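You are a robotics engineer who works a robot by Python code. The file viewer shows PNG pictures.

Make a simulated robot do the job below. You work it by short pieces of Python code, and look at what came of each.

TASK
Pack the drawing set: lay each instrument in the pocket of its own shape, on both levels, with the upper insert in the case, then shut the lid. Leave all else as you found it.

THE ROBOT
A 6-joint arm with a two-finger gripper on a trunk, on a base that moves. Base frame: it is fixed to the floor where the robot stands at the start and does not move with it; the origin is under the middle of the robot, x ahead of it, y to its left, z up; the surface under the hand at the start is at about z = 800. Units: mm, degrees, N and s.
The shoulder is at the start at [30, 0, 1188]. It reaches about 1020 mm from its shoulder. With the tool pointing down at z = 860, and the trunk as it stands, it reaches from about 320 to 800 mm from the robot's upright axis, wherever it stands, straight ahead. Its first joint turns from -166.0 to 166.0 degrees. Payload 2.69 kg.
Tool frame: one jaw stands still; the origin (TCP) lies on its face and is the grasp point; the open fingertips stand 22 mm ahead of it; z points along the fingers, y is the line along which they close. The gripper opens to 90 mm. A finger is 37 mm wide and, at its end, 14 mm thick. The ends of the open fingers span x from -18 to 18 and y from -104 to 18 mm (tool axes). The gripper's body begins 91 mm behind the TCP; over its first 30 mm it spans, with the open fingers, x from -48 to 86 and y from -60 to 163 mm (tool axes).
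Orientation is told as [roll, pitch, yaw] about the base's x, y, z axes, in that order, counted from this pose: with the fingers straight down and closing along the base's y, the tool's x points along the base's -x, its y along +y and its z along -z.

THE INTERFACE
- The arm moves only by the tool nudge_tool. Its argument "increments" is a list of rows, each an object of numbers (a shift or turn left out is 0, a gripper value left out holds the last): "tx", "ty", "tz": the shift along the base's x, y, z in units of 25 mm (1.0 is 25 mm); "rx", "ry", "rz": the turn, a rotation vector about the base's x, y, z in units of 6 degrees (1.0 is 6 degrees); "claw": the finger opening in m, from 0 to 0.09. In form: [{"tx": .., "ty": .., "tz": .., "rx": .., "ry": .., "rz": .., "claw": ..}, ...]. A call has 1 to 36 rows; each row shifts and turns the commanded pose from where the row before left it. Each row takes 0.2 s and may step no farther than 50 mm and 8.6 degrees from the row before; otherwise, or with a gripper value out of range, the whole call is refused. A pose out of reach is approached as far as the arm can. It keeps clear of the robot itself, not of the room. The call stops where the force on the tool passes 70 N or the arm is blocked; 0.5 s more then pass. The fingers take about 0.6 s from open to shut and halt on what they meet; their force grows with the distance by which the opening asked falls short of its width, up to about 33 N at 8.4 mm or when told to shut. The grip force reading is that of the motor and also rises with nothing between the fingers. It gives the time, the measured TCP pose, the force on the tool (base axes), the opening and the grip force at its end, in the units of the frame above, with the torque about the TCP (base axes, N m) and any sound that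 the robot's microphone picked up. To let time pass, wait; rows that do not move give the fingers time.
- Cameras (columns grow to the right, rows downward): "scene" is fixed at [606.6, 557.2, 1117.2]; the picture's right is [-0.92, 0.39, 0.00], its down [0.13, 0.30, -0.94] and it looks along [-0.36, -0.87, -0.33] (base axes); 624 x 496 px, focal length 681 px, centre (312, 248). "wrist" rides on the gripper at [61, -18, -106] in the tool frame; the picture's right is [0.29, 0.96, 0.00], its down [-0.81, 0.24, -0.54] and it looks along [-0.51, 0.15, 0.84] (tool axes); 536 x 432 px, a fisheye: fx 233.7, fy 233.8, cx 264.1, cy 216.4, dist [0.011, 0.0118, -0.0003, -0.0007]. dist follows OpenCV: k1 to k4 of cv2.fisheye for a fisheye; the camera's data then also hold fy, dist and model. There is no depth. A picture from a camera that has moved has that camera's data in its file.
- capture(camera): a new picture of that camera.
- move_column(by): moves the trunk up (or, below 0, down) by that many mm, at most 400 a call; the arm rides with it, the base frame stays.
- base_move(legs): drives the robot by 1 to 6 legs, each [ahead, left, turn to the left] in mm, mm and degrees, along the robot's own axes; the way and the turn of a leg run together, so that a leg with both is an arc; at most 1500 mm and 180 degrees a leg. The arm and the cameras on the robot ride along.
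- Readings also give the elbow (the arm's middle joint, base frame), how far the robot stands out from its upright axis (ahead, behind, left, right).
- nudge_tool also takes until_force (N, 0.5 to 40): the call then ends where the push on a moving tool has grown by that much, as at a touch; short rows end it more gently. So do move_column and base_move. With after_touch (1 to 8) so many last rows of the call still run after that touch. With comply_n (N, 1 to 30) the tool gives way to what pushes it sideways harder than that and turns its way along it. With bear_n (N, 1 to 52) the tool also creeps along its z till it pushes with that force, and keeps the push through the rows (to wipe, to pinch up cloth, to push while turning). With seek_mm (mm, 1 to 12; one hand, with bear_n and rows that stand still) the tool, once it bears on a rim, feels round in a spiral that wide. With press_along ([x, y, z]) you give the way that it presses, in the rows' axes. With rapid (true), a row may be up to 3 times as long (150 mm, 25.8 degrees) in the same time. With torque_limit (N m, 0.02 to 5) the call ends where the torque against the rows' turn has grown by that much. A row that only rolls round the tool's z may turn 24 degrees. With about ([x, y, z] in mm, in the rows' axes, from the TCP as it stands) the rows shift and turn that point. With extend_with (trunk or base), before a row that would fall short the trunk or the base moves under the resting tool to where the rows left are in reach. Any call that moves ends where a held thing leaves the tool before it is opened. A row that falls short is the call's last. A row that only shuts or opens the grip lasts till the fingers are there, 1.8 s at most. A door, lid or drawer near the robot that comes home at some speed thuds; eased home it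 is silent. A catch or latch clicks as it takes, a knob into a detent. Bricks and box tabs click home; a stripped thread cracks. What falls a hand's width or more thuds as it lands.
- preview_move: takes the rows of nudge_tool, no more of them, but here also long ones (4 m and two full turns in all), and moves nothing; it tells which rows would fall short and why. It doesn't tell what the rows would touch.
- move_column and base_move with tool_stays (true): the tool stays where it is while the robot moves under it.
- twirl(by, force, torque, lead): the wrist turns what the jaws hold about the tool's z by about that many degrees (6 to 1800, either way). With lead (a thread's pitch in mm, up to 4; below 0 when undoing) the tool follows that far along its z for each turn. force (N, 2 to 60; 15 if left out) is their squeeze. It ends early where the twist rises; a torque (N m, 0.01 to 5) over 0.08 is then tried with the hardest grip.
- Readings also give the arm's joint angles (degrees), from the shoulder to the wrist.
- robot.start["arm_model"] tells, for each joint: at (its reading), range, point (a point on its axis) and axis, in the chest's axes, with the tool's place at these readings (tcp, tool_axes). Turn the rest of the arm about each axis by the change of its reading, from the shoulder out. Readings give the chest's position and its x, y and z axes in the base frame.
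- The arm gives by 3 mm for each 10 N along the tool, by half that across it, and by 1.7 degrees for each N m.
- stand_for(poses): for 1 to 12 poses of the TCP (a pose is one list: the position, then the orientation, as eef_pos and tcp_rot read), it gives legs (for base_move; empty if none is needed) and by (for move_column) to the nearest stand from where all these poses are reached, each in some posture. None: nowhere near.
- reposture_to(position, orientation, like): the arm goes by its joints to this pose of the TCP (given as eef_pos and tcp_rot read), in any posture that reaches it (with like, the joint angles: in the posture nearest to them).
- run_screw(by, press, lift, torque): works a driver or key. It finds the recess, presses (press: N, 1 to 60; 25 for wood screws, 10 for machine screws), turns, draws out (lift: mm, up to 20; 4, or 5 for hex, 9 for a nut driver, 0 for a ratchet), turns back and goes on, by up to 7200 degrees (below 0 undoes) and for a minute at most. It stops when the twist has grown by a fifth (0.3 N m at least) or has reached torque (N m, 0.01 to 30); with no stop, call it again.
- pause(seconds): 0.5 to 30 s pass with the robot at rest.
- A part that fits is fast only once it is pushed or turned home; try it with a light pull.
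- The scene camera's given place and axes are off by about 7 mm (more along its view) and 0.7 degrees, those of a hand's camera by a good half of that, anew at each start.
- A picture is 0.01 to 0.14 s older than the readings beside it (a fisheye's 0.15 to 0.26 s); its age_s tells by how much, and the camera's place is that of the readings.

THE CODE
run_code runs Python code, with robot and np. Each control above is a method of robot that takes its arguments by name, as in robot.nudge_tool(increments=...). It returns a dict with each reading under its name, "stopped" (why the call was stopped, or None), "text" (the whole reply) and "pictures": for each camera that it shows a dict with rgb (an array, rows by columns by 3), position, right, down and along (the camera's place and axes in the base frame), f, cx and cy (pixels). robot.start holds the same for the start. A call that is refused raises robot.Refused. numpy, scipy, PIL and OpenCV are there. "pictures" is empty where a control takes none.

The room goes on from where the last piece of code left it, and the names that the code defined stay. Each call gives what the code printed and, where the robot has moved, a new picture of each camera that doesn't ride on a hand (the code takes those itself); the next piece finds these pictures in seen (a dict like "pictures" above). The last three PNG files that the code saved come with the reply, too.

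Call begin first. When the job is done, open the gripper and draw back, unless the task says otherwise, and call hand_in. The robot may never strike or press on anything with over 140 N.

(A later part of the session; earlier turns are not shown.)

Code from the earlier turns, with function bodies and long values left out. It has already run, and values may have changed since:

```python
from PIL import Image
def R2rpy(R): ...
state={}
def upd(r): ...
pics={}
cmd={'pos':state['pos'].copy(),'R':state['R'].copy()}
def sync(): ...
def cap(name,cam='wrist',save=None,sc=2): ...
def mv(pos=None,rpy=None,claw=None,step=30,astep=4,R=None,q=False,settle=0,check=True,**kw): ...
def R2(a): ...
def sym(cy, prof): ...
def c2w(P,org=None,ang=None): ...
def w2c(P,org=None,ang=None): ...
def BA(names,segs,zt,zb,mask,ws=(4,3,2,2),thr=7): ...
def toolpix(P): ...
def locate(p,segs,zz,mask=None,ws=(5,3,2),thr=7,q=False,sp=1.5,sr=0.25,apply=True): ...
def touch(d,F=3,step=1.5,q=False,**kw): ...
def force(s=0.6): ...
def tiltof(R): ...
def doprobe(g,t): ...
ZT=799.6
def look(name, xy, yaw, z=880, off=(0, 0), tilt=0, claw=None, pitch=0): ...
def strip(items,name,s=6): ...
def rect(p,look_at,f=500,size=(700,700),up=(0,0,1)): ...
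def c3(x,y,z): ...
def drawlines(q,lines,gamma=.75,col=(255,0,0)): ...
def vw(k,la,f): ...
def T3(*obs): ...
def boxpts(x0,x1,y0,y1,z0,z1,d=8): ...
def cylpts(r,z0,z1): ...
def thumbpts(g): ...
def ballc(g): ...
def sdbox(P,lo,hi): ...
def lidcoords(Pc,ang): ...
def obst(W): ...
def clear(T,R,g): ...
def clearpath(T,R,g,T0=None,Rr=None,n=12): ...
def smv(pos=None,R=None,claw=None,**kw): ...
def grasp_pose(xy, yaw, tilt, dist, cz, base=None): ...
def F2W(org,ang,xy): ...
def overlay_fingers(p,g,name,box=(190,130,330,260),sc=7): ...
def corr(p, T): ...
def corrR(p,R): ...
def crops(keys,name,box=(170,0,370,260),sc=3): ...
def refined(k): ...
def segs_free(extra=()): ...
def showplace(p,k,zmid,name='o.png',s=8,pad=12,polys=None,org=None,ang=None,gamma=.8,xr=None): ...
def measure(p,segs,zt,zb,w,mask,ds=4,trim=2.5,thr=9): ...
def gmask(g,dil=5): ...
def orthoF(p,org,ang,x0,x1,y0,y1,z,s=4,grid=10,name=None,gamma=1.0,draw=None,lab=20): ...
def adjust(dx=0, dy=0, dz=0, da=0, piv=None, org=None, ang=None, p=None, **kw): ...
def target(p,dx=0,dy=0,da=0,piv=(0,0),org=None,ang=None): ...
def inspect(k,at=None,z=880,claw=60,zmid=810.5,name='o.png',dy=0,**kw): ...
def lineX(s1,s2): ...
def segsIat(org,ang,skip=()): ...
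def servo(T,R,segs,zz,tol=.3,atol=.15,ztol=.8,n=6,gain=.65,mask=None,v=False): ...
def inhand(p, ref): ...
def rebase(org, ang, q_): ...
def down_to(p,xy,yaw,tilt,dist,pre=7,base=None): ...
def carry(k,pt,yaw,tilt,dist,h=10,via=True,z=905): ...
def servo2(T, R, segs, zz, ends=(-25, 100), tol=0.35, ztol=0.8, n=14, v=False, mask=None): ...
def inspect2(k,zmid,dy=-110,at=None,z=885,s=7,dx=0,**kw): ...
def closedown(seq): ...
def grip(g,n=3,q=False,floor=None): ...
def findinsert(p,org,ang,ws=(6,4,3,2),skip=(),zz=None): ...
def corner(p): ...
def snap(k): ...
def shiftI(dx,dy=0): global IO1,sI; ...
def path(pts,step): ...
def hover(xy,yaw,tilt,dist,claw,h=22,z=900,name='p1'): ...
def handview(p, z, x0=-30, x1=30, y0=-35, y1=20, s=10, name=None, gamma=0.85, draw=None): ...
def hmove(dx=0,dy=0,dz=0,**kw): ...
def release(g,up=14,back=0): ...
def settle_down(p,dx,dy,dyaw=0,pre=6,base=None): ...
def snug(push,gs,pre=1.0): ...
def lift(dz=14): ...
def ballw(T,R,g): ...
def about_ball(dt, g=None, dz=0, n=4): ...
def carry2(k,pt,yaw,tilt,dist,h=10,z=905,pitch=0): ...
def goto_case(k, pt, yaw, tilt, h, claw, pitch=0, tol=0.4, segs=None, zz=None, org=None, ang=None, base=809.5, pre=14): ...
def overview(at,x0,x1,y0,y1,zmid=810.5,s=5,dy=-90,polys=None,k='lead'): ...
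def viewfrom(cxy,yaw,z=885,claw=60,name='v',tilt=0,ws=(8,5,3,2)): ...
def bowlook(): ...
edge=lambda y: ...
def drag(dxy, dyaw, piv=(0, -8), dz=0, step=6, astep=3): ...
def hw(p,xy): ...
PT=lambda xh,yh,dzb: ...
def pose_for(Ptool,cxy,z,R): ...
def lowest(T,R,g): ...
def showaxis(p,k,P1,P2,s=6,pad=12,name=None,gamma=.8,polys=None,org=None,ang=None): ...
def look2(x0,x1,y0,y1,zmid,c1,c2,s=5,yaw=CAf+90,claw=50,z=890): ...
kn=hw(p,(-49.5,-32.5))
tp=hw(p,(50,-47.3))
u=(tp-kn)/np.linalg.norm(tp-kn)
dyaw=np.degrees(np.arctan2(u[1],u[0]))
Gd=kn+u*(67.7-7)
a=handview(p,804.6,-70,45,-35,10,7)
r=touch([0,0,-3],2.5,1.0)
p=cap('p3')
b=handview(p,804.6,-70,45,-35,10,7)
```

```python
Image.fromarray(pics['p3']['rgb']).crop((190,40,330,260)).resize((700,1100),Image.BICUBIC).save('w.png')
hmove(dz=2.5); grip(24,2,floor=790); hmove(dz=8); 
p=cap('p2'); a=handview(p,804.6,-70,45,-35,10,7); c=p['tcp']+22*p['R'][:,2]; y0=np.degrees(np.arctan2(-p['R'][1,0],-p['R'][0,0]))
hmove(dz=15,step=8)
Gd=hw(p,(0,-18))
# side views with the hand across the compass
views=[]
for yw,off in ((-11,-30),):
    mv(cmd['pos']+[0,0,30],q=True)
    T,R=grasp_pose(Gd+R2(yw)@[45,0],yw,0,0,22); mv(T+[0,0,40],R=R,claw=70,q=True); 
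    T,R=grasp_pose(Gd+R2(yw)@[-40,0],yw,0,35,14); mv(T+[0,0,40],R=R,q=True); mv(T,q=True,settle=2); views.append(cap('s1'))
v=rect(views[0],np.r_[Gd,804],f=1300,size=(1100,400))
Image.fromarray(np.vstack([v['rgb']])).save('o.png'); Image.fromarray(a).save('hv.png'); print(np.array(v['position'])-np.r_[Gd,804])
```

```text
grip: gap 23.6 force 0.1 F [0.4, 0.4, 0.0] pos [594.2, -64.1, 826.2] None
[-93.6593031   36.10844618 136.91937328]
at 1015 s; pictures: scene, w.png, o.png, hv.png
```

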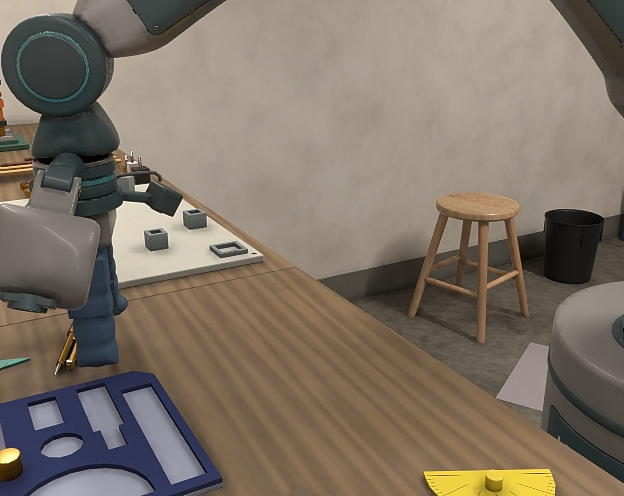

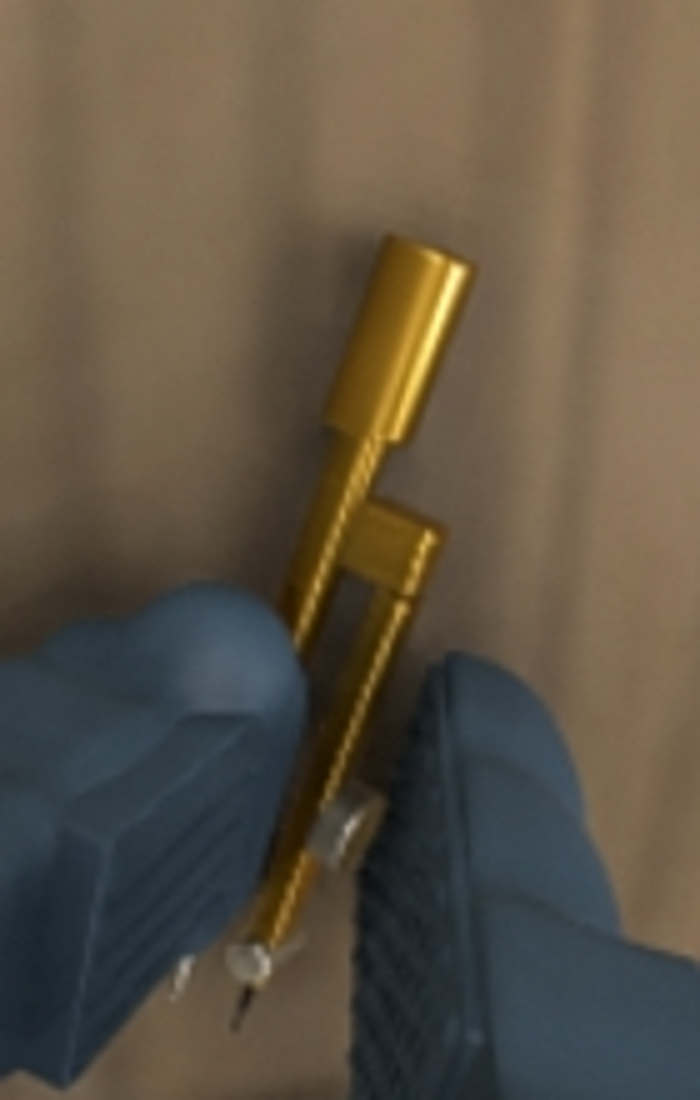

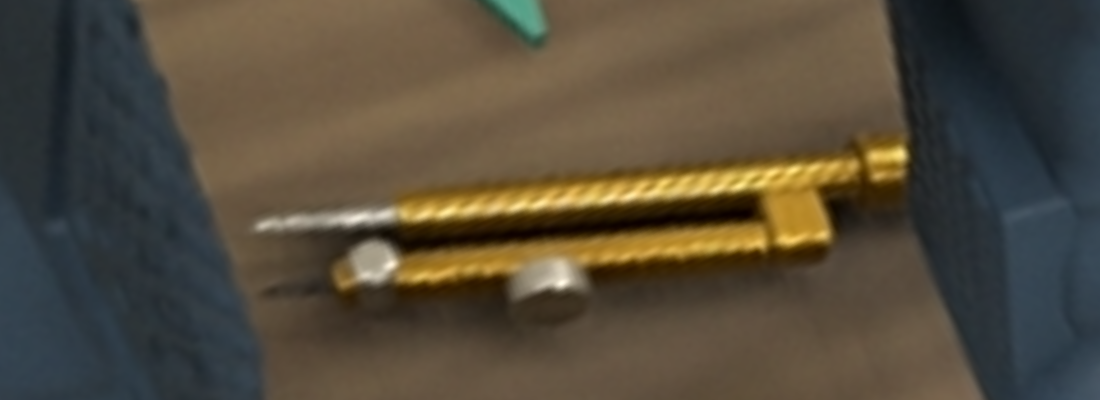

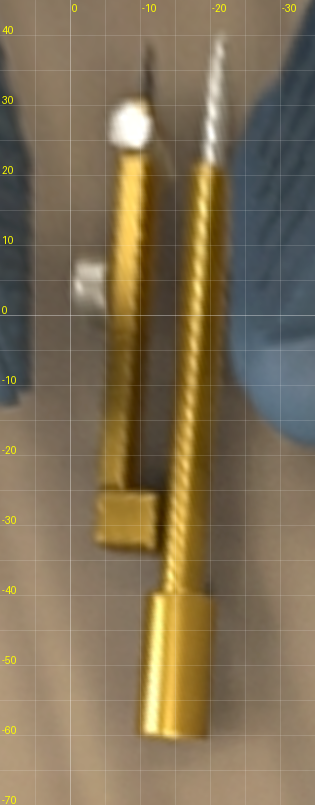

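```python
p=pics['p2']; kn=hw(p,(-60,-14.8)); tp=hw(p,(40,-21.3)); u=(tp-kn)/np.linalg.norm(tp-kn); dyaw=np.degrees(np.arctan2(u[1],u[0])); print(kn,tp,dyaw)
Gd=kn+u*(67.7-10)
mv(cmd['pos']+[0,0,45],q=True)
p=hover(Gd,dyaw,15,21,26,h=20,z=885)
handview(p,804,-70,50,-40,10,7,name='hv.png')
```

```text
[ 589.79564972 -124.514372  ] [614.91864831 -27.50362547] 75.48100602684201
t 1023.2 pos [593.0, -63.6, 842.4] rot [15.1, 0.0, 75.3] err [3.6 1.2 1.5] [ 0.   0.1 -0.2] F [0.6, 0.2, -0.8] gap 25.9 grip 0.0 J [-0.2, 83.9, -90.8] stopped None
at 1023 s; pictures: scene, w.png, hv.png
```

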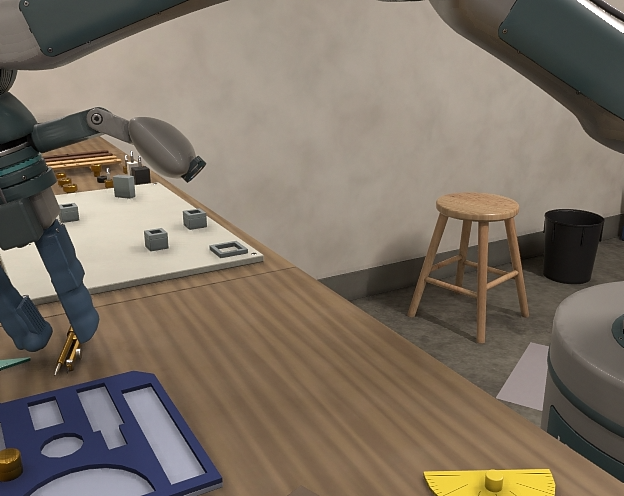

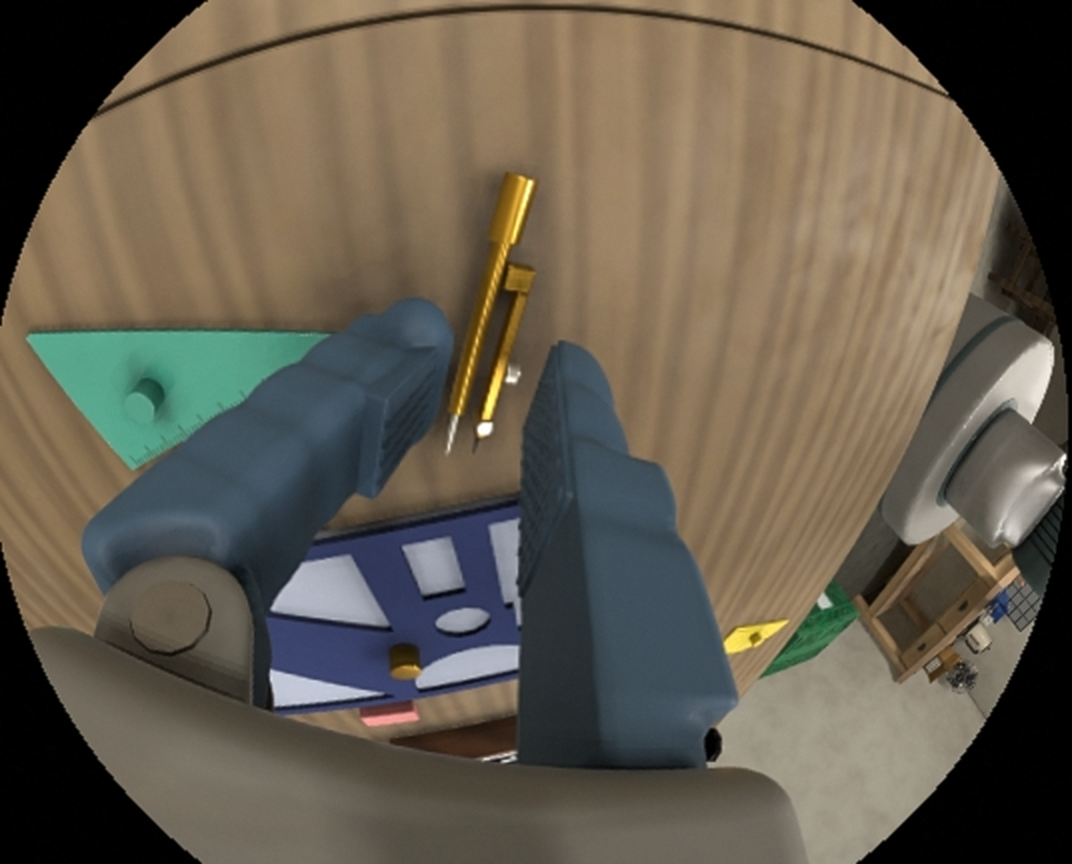

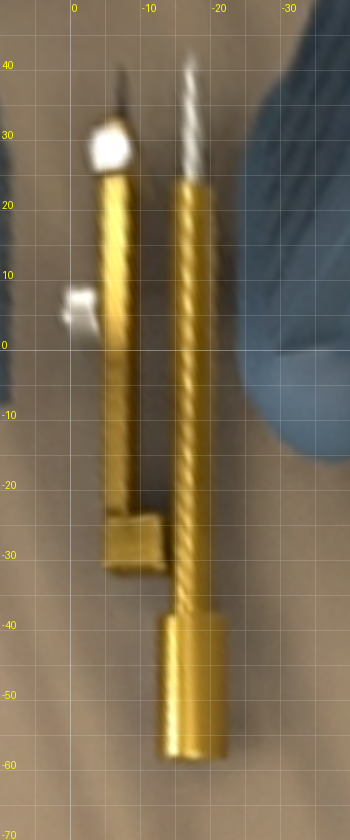

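```python
hmove(dx=-7,dy=3.3,dz=-8,step=6); r=touch([0,0,-14],3,1.5)
hmove(dz=1); grip(20,2); r=touch([0,0,-6],3,1.2); hmove(dz=1.0)
p=cap('p2'); ims=[handview(p,804,-60,55,-35,10,5)]
drag((-60,5),0,piv=(-8,-15),step=5); p=cap('d1'); ims.append(handview(p,804,-60,55,-35,10,5))
drag((-70,5),-25,piv=(-8,-15),step=5); p=cap('d1'); ims.append(handview(p,804,-60,55,-35,10,5))
Image.fromarray(np.hstack(ims)).save('hv.png')
```

```text
touch [585.1, -71.8, 825.6] [15.1, 0.1, 75.2] F [0.3, -0.2, -0.4] gap 25.9 stopped stopped in row 9: the force on the tool 
grip: gap 20.0 force 0.2 F [0.0, 0.4, 0.4] pos [586.1, -72.4, 826.2] None
touch [586.2, -73.0, 822.5] [15.1, 0.0, 75.7] F [-0.3, -0.3, -0.4] gap 20.0 stopped stopped in row 5: the force on the tool 
drag [528.6, -67.0, 822.0] [15.1, 0.0, 75.7] F [0.8, -0.9, 0.1] J [-0.7, 73.1, -92.7]
drag [461.8, -59.3, 824.0] [15.2, 0.0, 50.3] F [0.4, 0.4, 1.3] J [5.3, 65.2, -74.4]
at 1036 s; pictures: scene, hv.png
```

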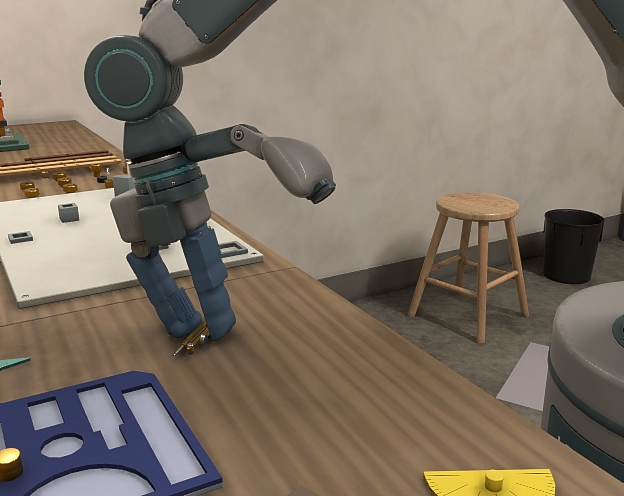

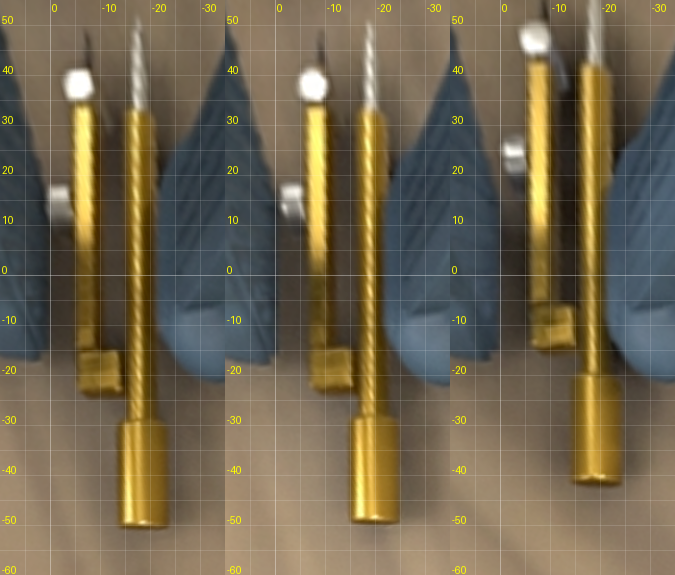

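```python
ims=[]
for a_ in (-50,-55,-55):
    drag((0,0),a_,piv=(0,-15),astep=3); p=cap('d1'); ims.append(handview(p,804,-60,65,-40,15,5))
Image.fromarray(np.hstack(ims)).save('hv.png'); print(R2rpy(cmd['R']))
```

```text
drag [469.8, -55.7, 822.3] [15.0, 0.2, 0.4] F [0.1, -0.1, 0.0] J [16.4, 55.7, -35.2]
drag [476.9, -61.0, 823.6] [14.9, 0.2, -54.4] F [-0.1, -0.3, -0.3] J [21.3, 38.5, 13.9]
drag [478.4, -71.1, 824.3] [15.0, 0.1, -109.4] F [-0.6, -0.2, 0.4] J [0.6, 27.2, 89.2]
[  15.           -0.         -109.51899397]
at 1049 s; pictures: scene, hv.png
```

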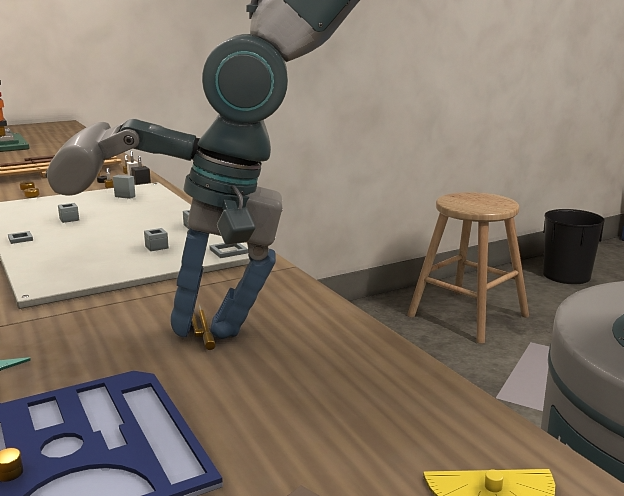

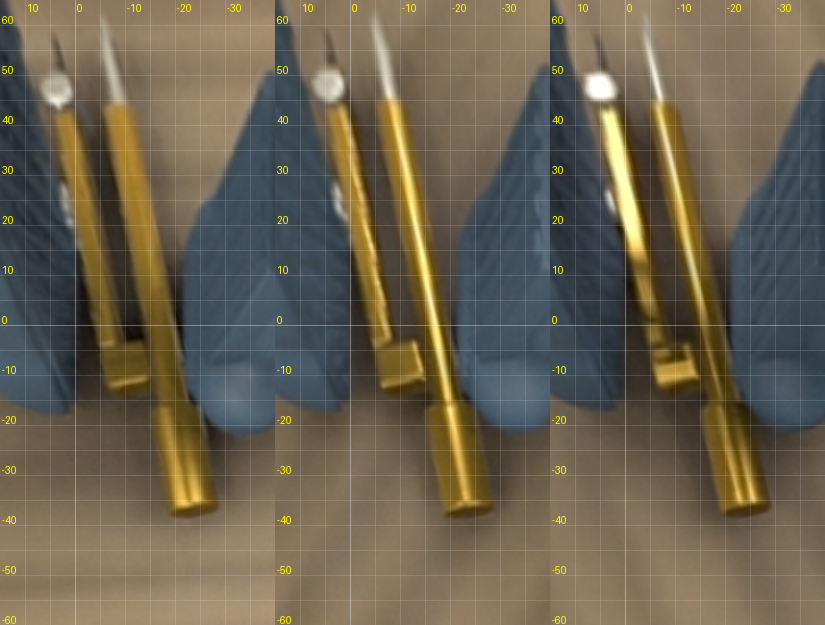

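```python
p=pics['d1']; kn=hw(p,(-37,-22.5)); tp=hw(p,(62,-4)); u=(tp-kn)/np.linalg.norm(tp-kn); dyaw=np.degrees(np.arctan2(u[1],u[0])); print(kn,tp,dyaw)
drag((0,0),5,piv=(0,-15)); hmove(dz=14); mv(cmd['pos']+[0,0,25],q=True)
r=upd(robot.base_move(legs=[[-88,0,0]])); sync(); print(r['robot x, y, heading'])
Gd=kn+u*(67.7-21)
p=hover(Gd,dyaw,15,21,27,h=20,z=865)
handview(p,804,-60,65,-40,10,7,name='hv.png')
```

```text
[474.85049929 -30.58348492] [ 459.4161664 -130.107509 ] -98.81529182503904
drag [477.2, -69.9, 823.8] [14.7, 0.3, -104.6] F [0.5, 0.4, -0.3] J [3.5, 27.6, 81.5]
[-145.9, 111.3, -0.2]
t 1055.8 pos [486.7, -81.2, 839.9] rot [15.1, 0.1, -98.7] err [ 3.9 -2.1 -1. ] [ 0.1 -0.1  0.1] F [0.3, 0.1, -0.3] gap 27.4 grip 0.1 J [4.2, 37.3, 77.2] stopped None
at 1056 s; pictures: scene, w.png, hv.png
```

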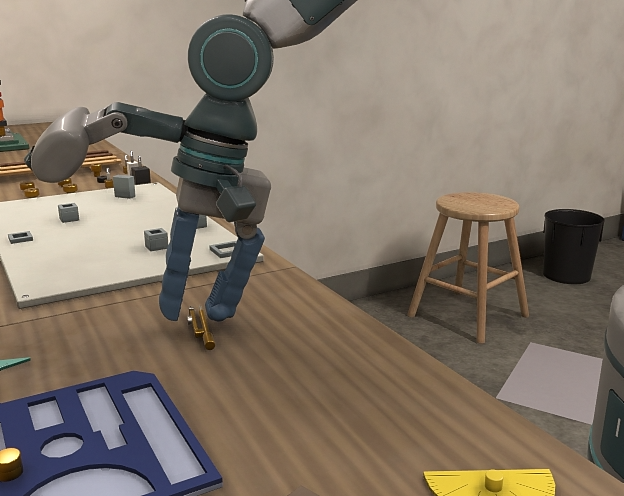

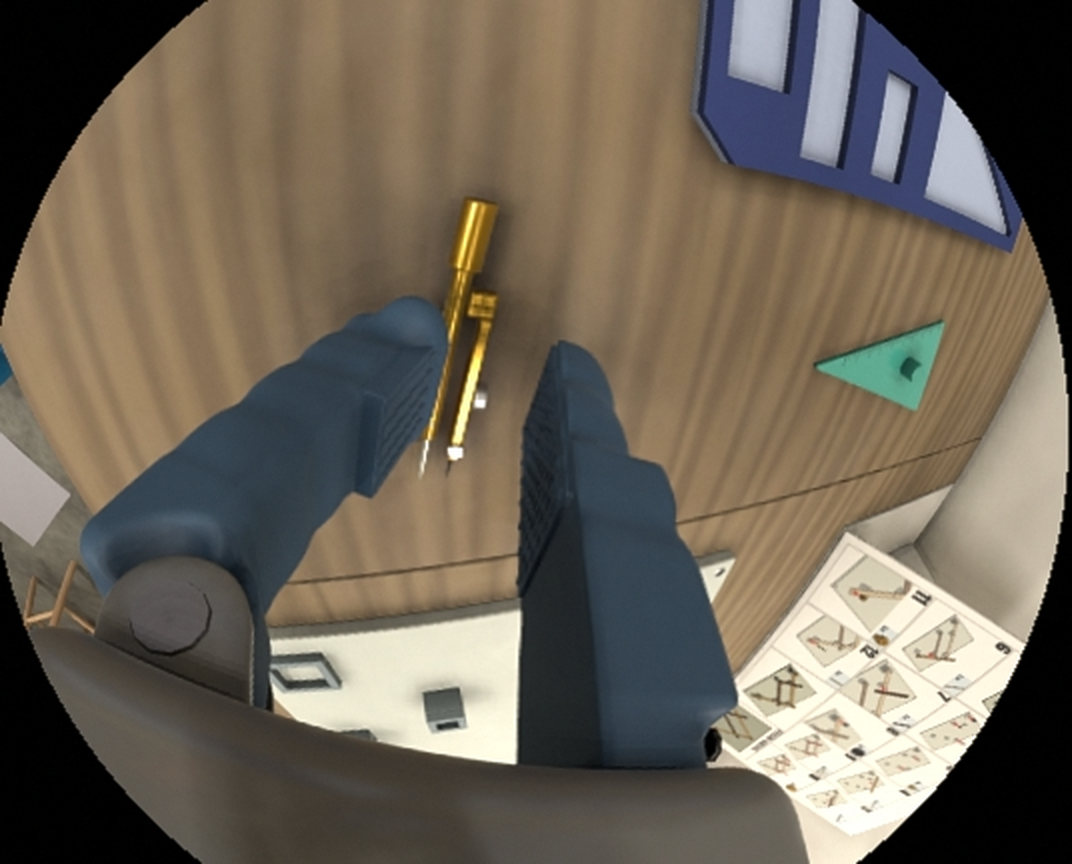

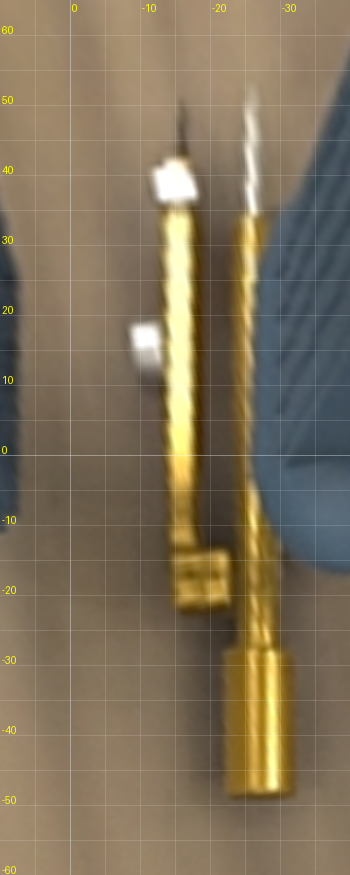

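```python
hmove(dy=-5.5,dz=-8,step=6); r=touch([0,0,-14],3,1.5)
hmove(dz=1); grip(23,2); r=touch([0,0,-5],3,1.2); hmove(dz=1.0)
ims=[]
drag(R2(-102)@[0,-40],-7,piv=(0,-15),step=4); p=cap('d1'); ims.append(handview(p,804,-60,65,-70,10,5))
drag(R2(-105.8)@[0,-60],0,step=4); p=cap('d1');
drag(R2(-105.8)@[0,-50],0,step=4); p=cap('d1',save='w.png'); ims.append(handview(p,804,-60,65,-70,10,5))
ims.append(handview(p,799.6,-60,65,-100,10,5))
Image.fromarray(np.hstack(ims)).save('hv.png'); w_=hw(p,(0,-19)); print(w_,edge(w_[1]))
```

```text
touch [478.7, -78.8, 824.9] [15.0, 0.1, -98.8] F [0.1, 0.3, 1.2] gap 26.7 stopped stopped in row 7: the force on the tool 
grip: gap 23.1 force 0.1 F [0.7, 0.1, 0.0] pos [478.5, -78.6, 827.2] None
touch [477.3, -77.2, 823.4] [14.9, 0.2, -98.8] F [1.1, 0.6, 0.4] gap 23.0 stopped stopped in row 5: the force on the tool 
drag [441.4, -69.9, 824.1] [14.8, -0.1, -106.0] F [0.3, 0.0, -0.3] J [1.1, 31.3, 86.9]
drag [383.1, -54.5, 825.4] [14.8, -0.1, -106.0] F [-1.3, 0.0, -0.2] J [1.4, 26.8, 86.2]
drag [335.6, -42.7, 823.9] [14.8, -0.1, -106.0] F [0.1, -0.3, -0.2] J [1.9, 23.3, 85.3]
[322.72790009 -39.04760413] 292.4514268709022
at 1072 s; pictures: scene, w.png, hv.png
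```

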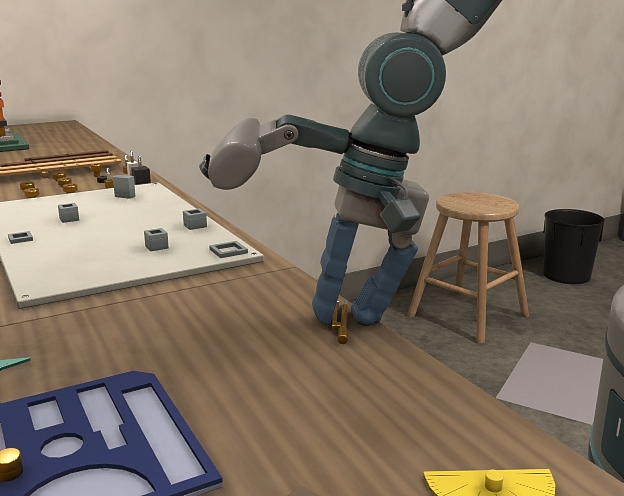

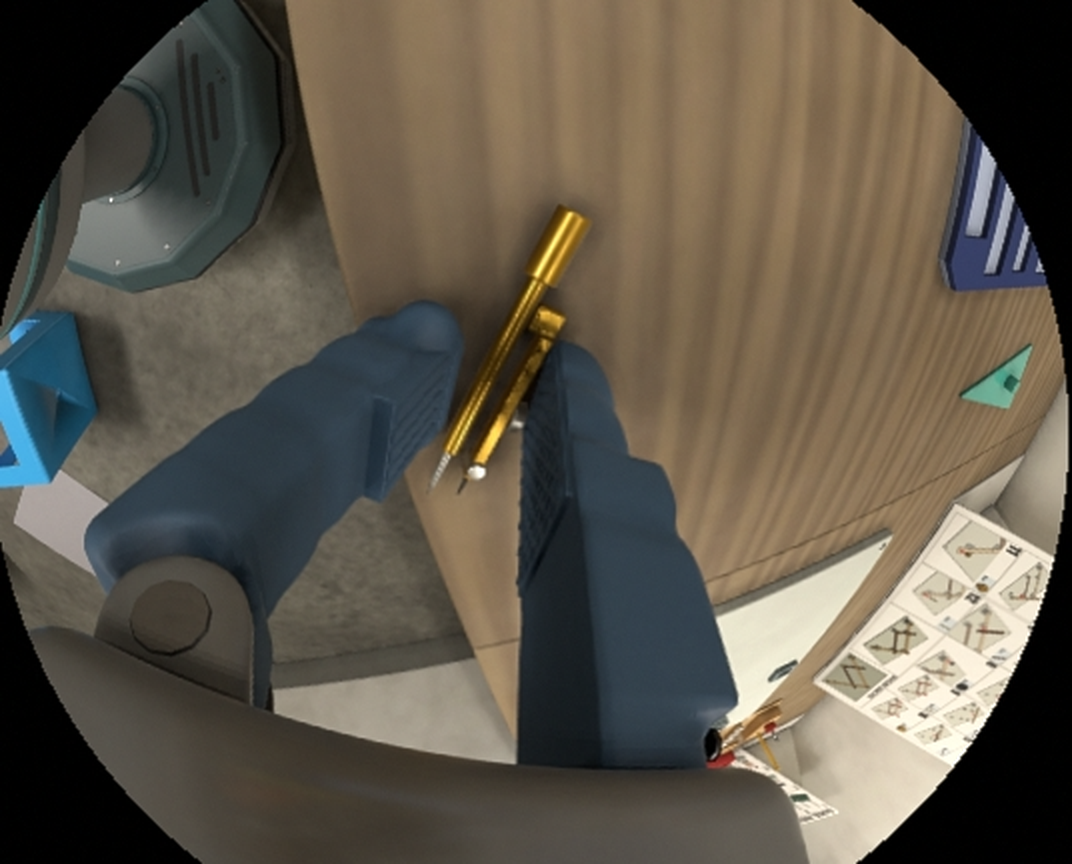

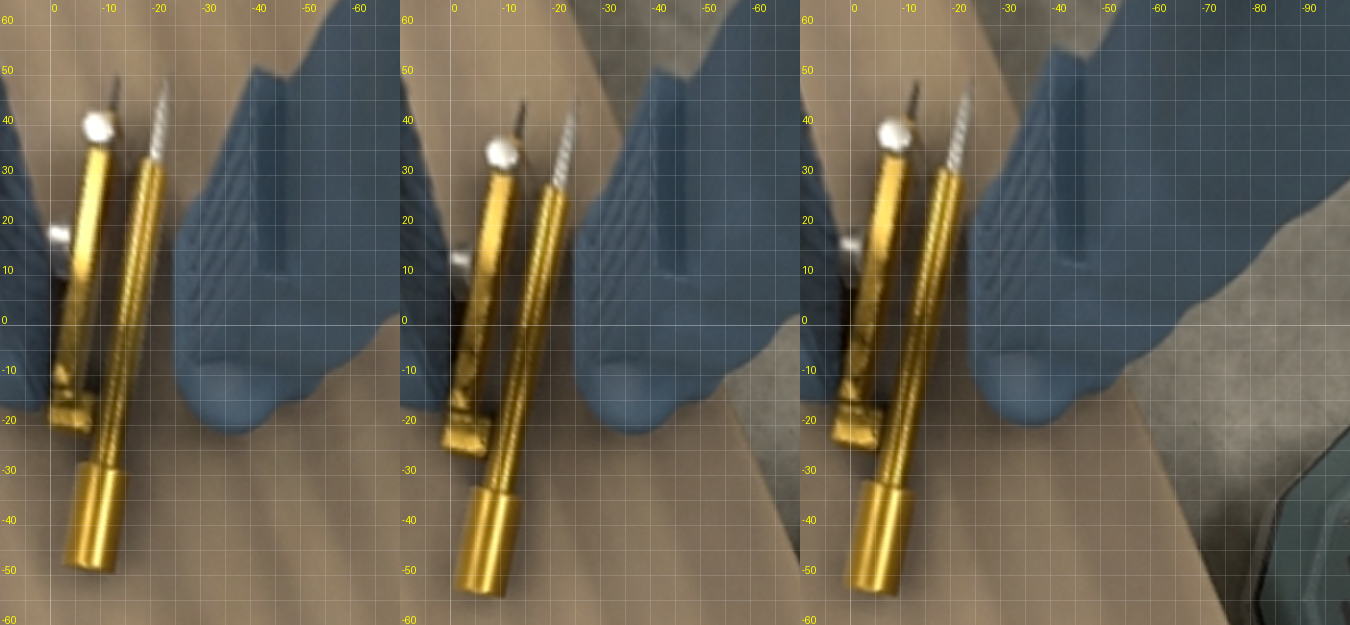

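```python
ims=[]
for d in (18,11):
    drag(R2(-106)@[0,-d],0,step=2); p=cap('d1',save='w.png'); ims.append(handview(p,803.5,-60,65,-50,25,6))
ims.append(handview(p,799.6,-60,65,-50,25,6))
Image.fromarray(np.hstack(ims)).save('hv.png'); w_=hw(p,(0,-19)); print(w_,edge(w_[1]))
```

```text
drag [317.1, -36.1, 825.5] [14.8, -0.1, -106.0] F [0.4, -1.0, 0.1] J [2.1, 22.4, 85.0]
drag [307.7, -34.0, 825.1] [14.8, -0.1, -106.0] F [-1.8, -1.0, -0.1] J [2.2, 21.8, 84.8]
[294.82790009 -30.34760413] 291.4596268709022
at 1076 s; pictures: scene, w.png, hv.png
```

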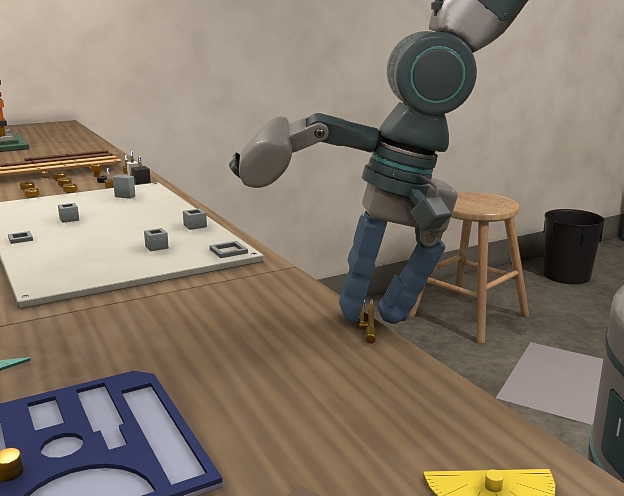

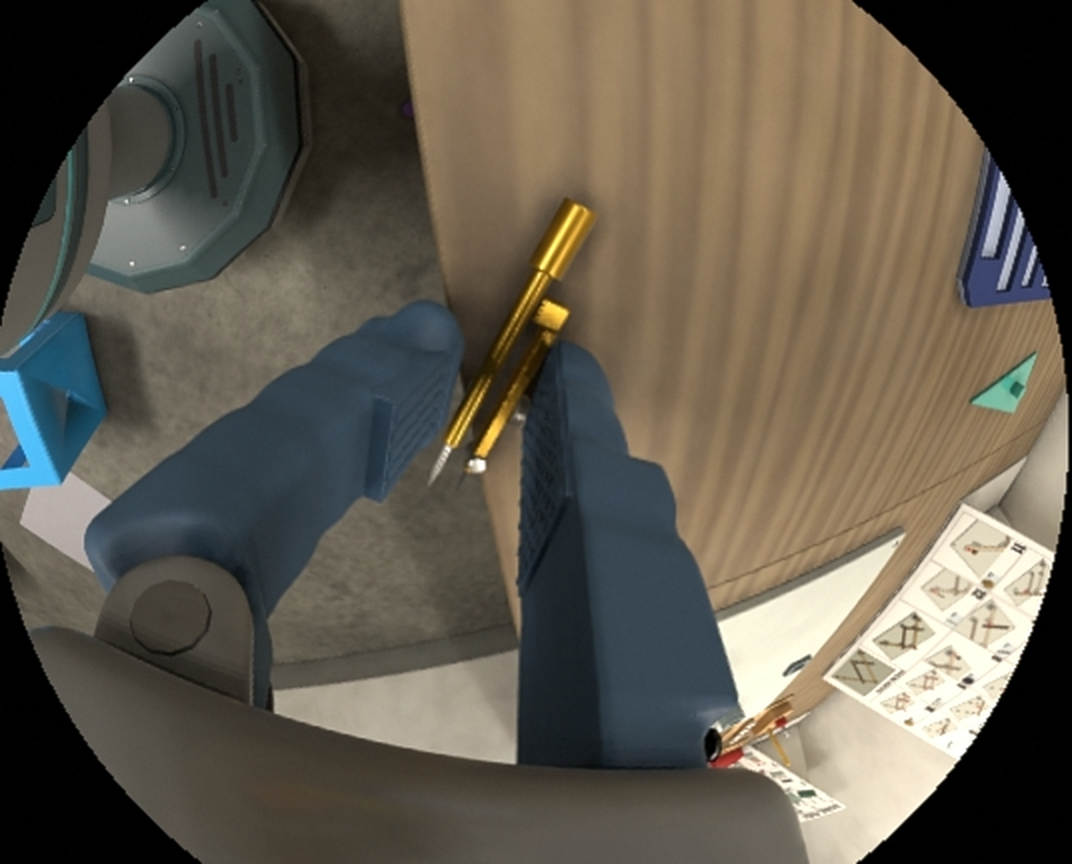

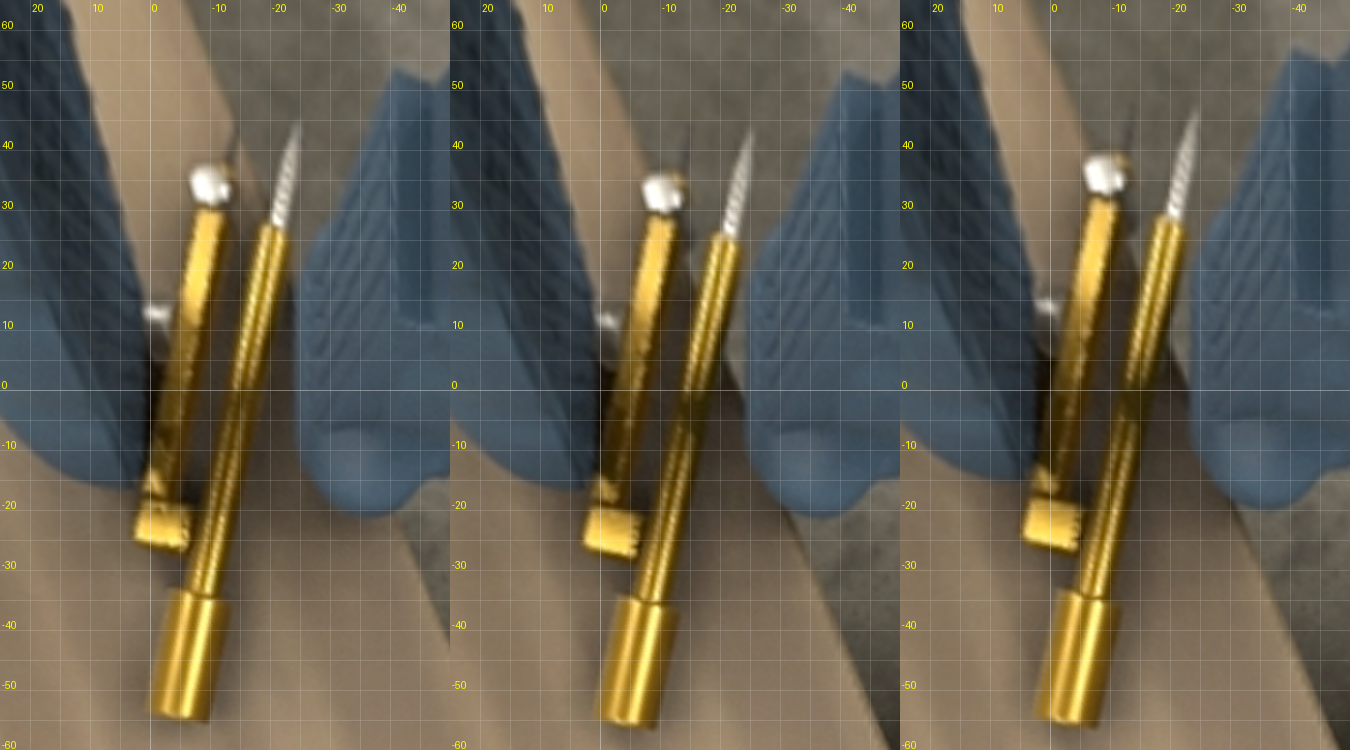

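```python
drag(R2(-106)@[0,-5.5],0,step=1.5); p=cap('d1'); a=handview(p,803.5,-60,65,-50,25,6); b=handview(p,799.6,-60,65,-50,25,6)
hmove(dy=1.5); hmove(dz=14,step=4)
kn=hw(p,(-56,-4.4)); dyaw=-106-11.8; u=R2(dyaw)@[1,0]; Gd=kn+u*(67.7+3)
T,R=grasp_pose(Gd,dyaw,27,24,26); mv(T+[0,0,8],R=R,claw=25,q=True,astep=2,step=6); mv(T,settle=2,step=5)
p=cap('p1',save='w.png'); c_=handview(p,803.5,-80,45,-50,25,6); d_=handview(p,799.6,-80,45,-50,25,6)
Image.fromarray(np.vstack([np.hstack([a,b]),np.hstack([c_,d_])])).save('hv.png')
```

```text
drag [301.9, -30.1, 825.3] [14.8, -0.1, -106.0] F [-0.3, -0.5, -0.6] J [2.1, 21.5, 85.0]
t 1082.3 pos [300.8, -44.2, 846.0] rot [26.7, -0.2, -117.9] err [2.9 1.5 0.8] [-0.   0.4 -0.1] F [0.4, -0.2, 1.3] gap 24.7 grip 0.1 J [-28.6, 9.7, 127.2] stopped None
at 1082 s; pictures: scene, w.png, hv.png
```

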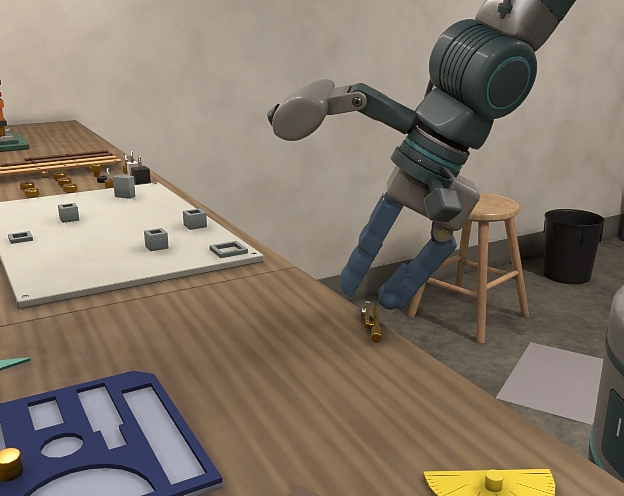

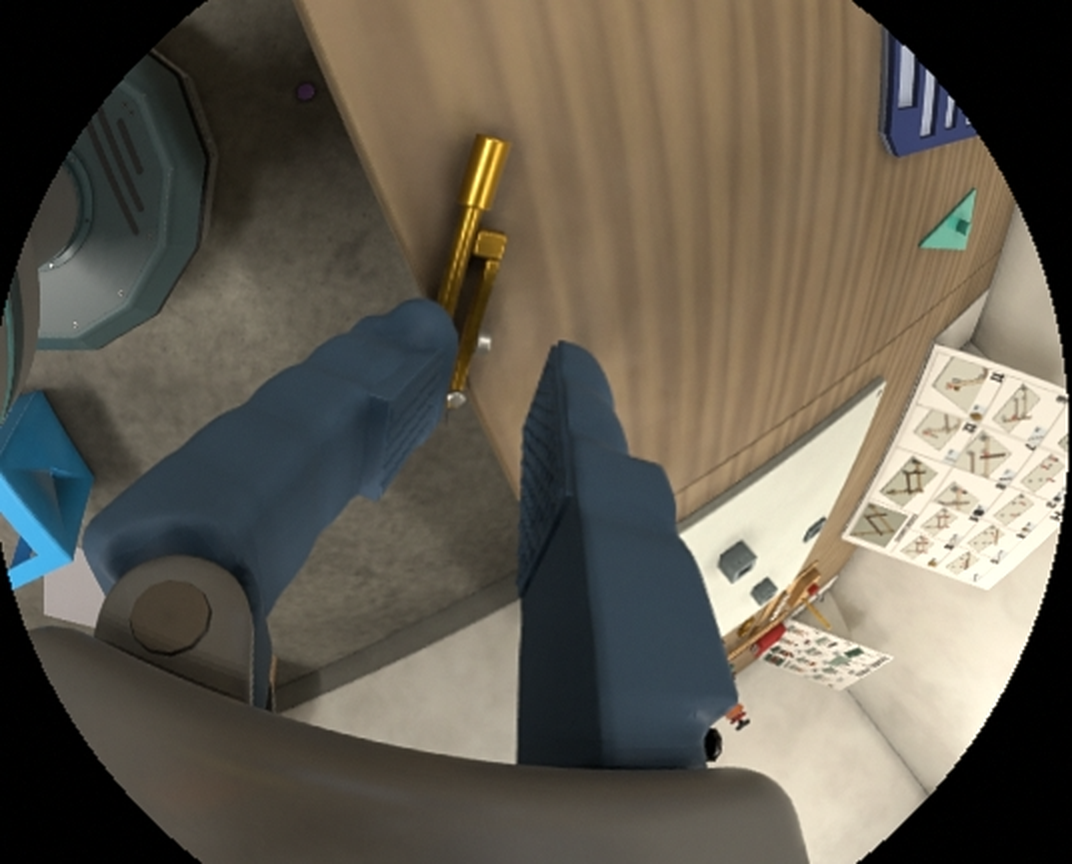

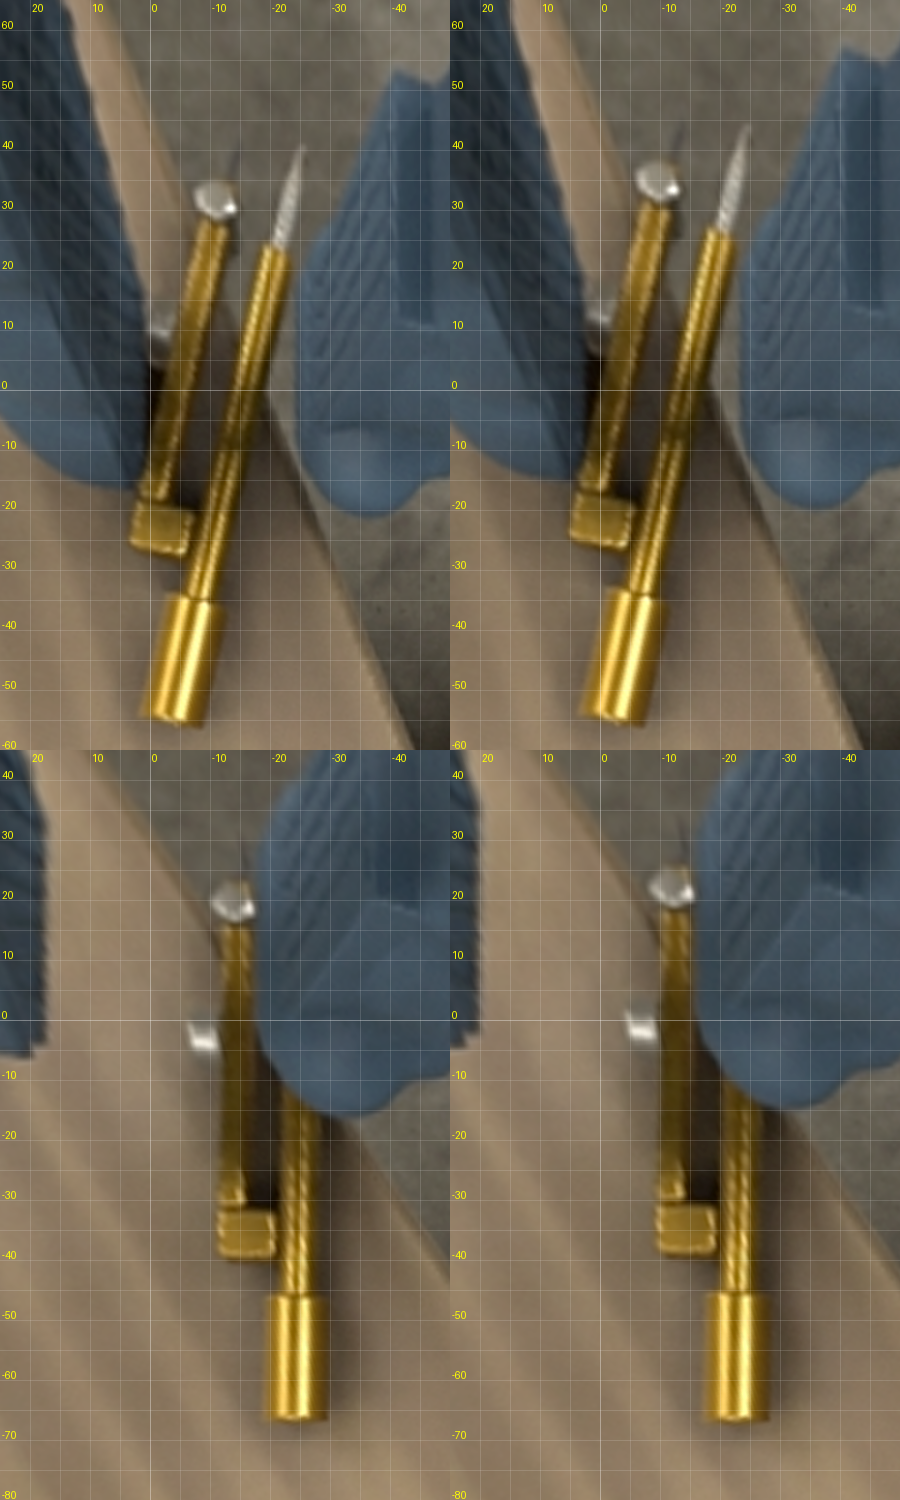

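```python
T0=cmd['pos'].copy(); R0h=cmd['R'].copy(); P0=state['pos'].copy()
mv(cmd['pos']+[0,0,15],q=True)
r=upd(robot.base_move(legs=[[-70,0,0]])); sync(); print(r['robot x, y, heading'])
mv(P0+[0,0,15],R=R0h,q=True,step=12); mv(P0+np.r_[R2(-117.8)@[4.5,0],-6],settle=2,step=6)
p=cap('p1',save='w.png'); c_=handview(p,803,-80,45,-50,25,6); d_=handview(p,799.6,-80,45,-50,25,6)
Image.fromarray(np.hstack([c_,d_])).save('hv.png')
```

```text
[-217.7, 106.7, 0.0]
t 1087.5 pos [296.9, -48.6, 838.6] rot [27.1, -0.2, -117.6] err [-1.8 -0.4 -1.4] [-0.2  0.   0.2] F [1.0, 0.6, 0.7] gap 24.7 grip 0.0 J [-28.6, 11.8, 128.8] stopped None
at 1088 s; pictures: scene, w.png, hv.png
```

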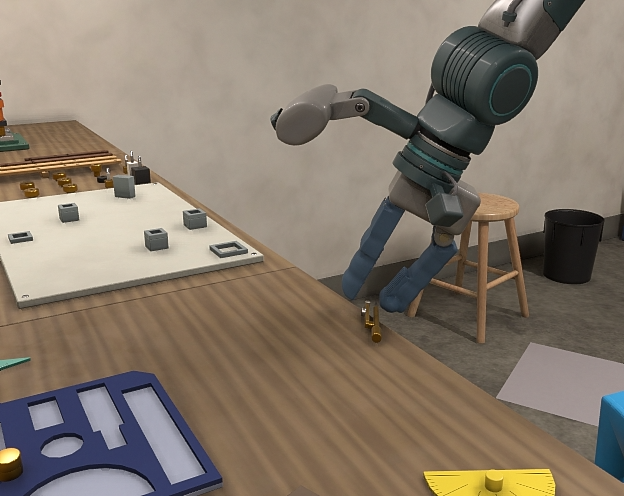

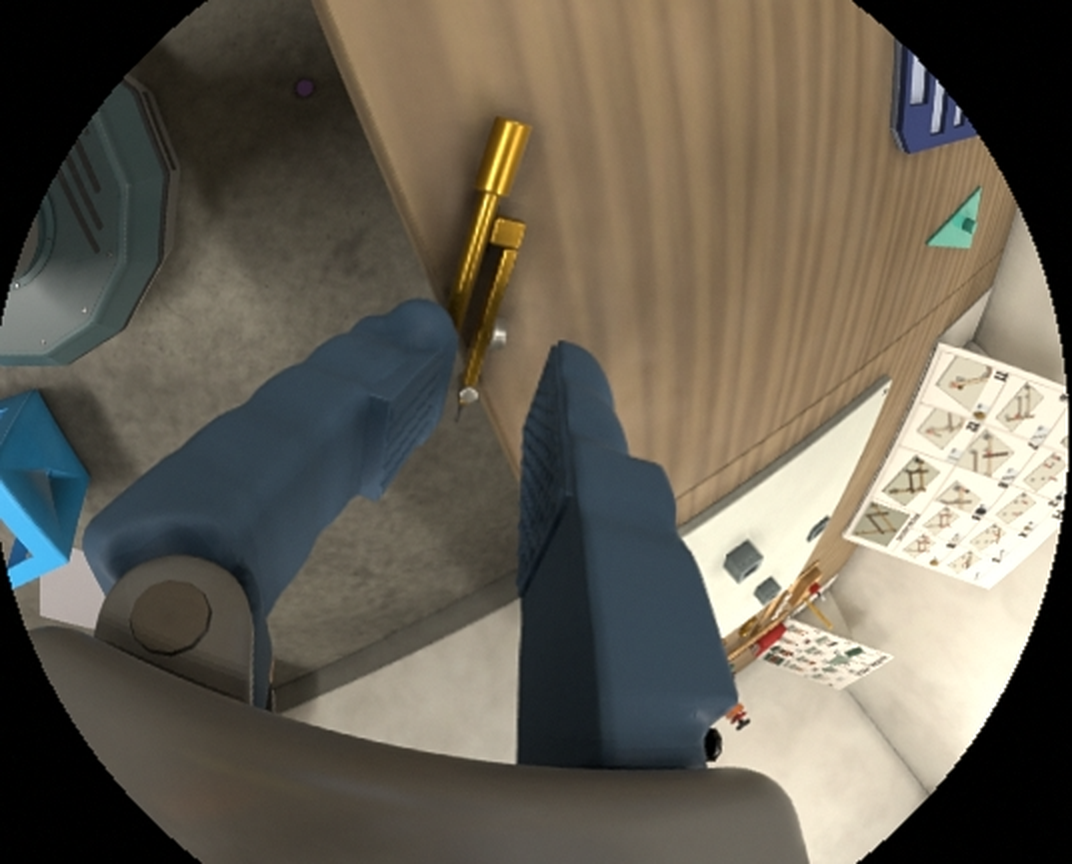

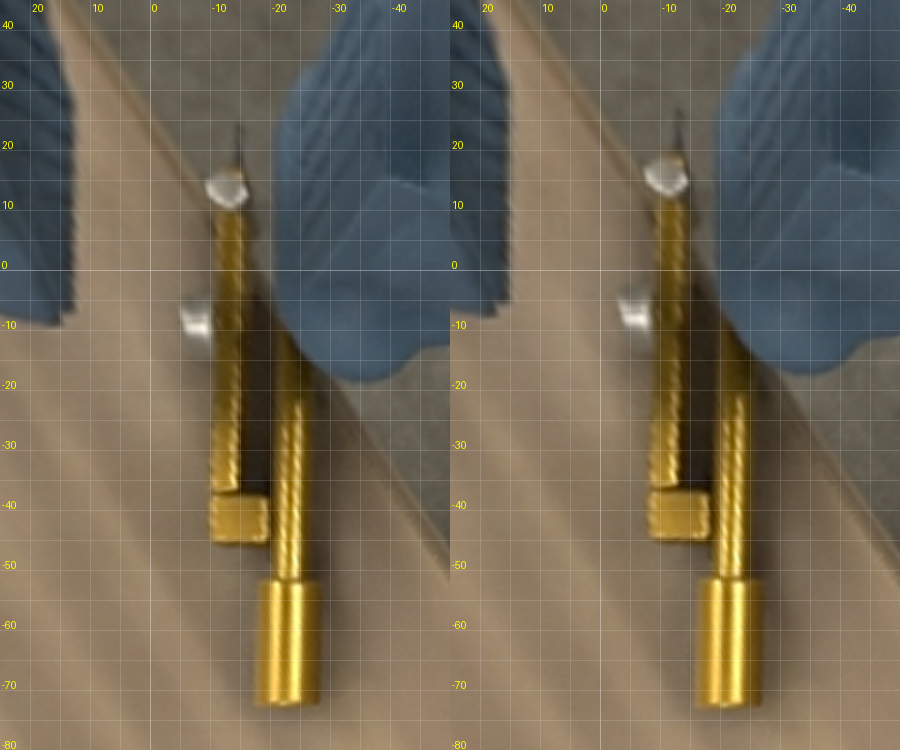

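```python
grip(29,2,floor=780); hmove(dy=-0.8,dz=-8,step=4)
r=touch([0,0,-16],3,1.2); hmove(dz=0.7)
p=cap('p2'); a=handview(p,803,-80,45,-50,25,6); print(p['tcp'][2]+22*p['R'][2,2]-ZT)
hmove(dy=-4.5,step=1.2,settle=2)
p=cap('p2',save='w.png'); b=handview(p,803,-80,45,-50,25,6); c_=handview(p,799.6,-80,45,-50,25,6); print(p['J'])
Image.fromarray(np.hstack([a,b,c_])).save('hv.png')
```

```text
grip: gap 28.7 force 0.1 F [-0.2, -0.3, 1.1] pos [296.8, -48.7, 838.4] None
touch [296.9, -47.8, 819.5] [27.0, -0.2, -117.5] F [-0.9, 0.4, 1.8] gap 28.7 stopped stopped in row 14: the force on the tool
0.29797589082227205
[15.6, 16.5, 0.0, 129.8, -38.4, 9.0, 138.6]
at 1095 s; pictures: scene, w.png, hv.png
```

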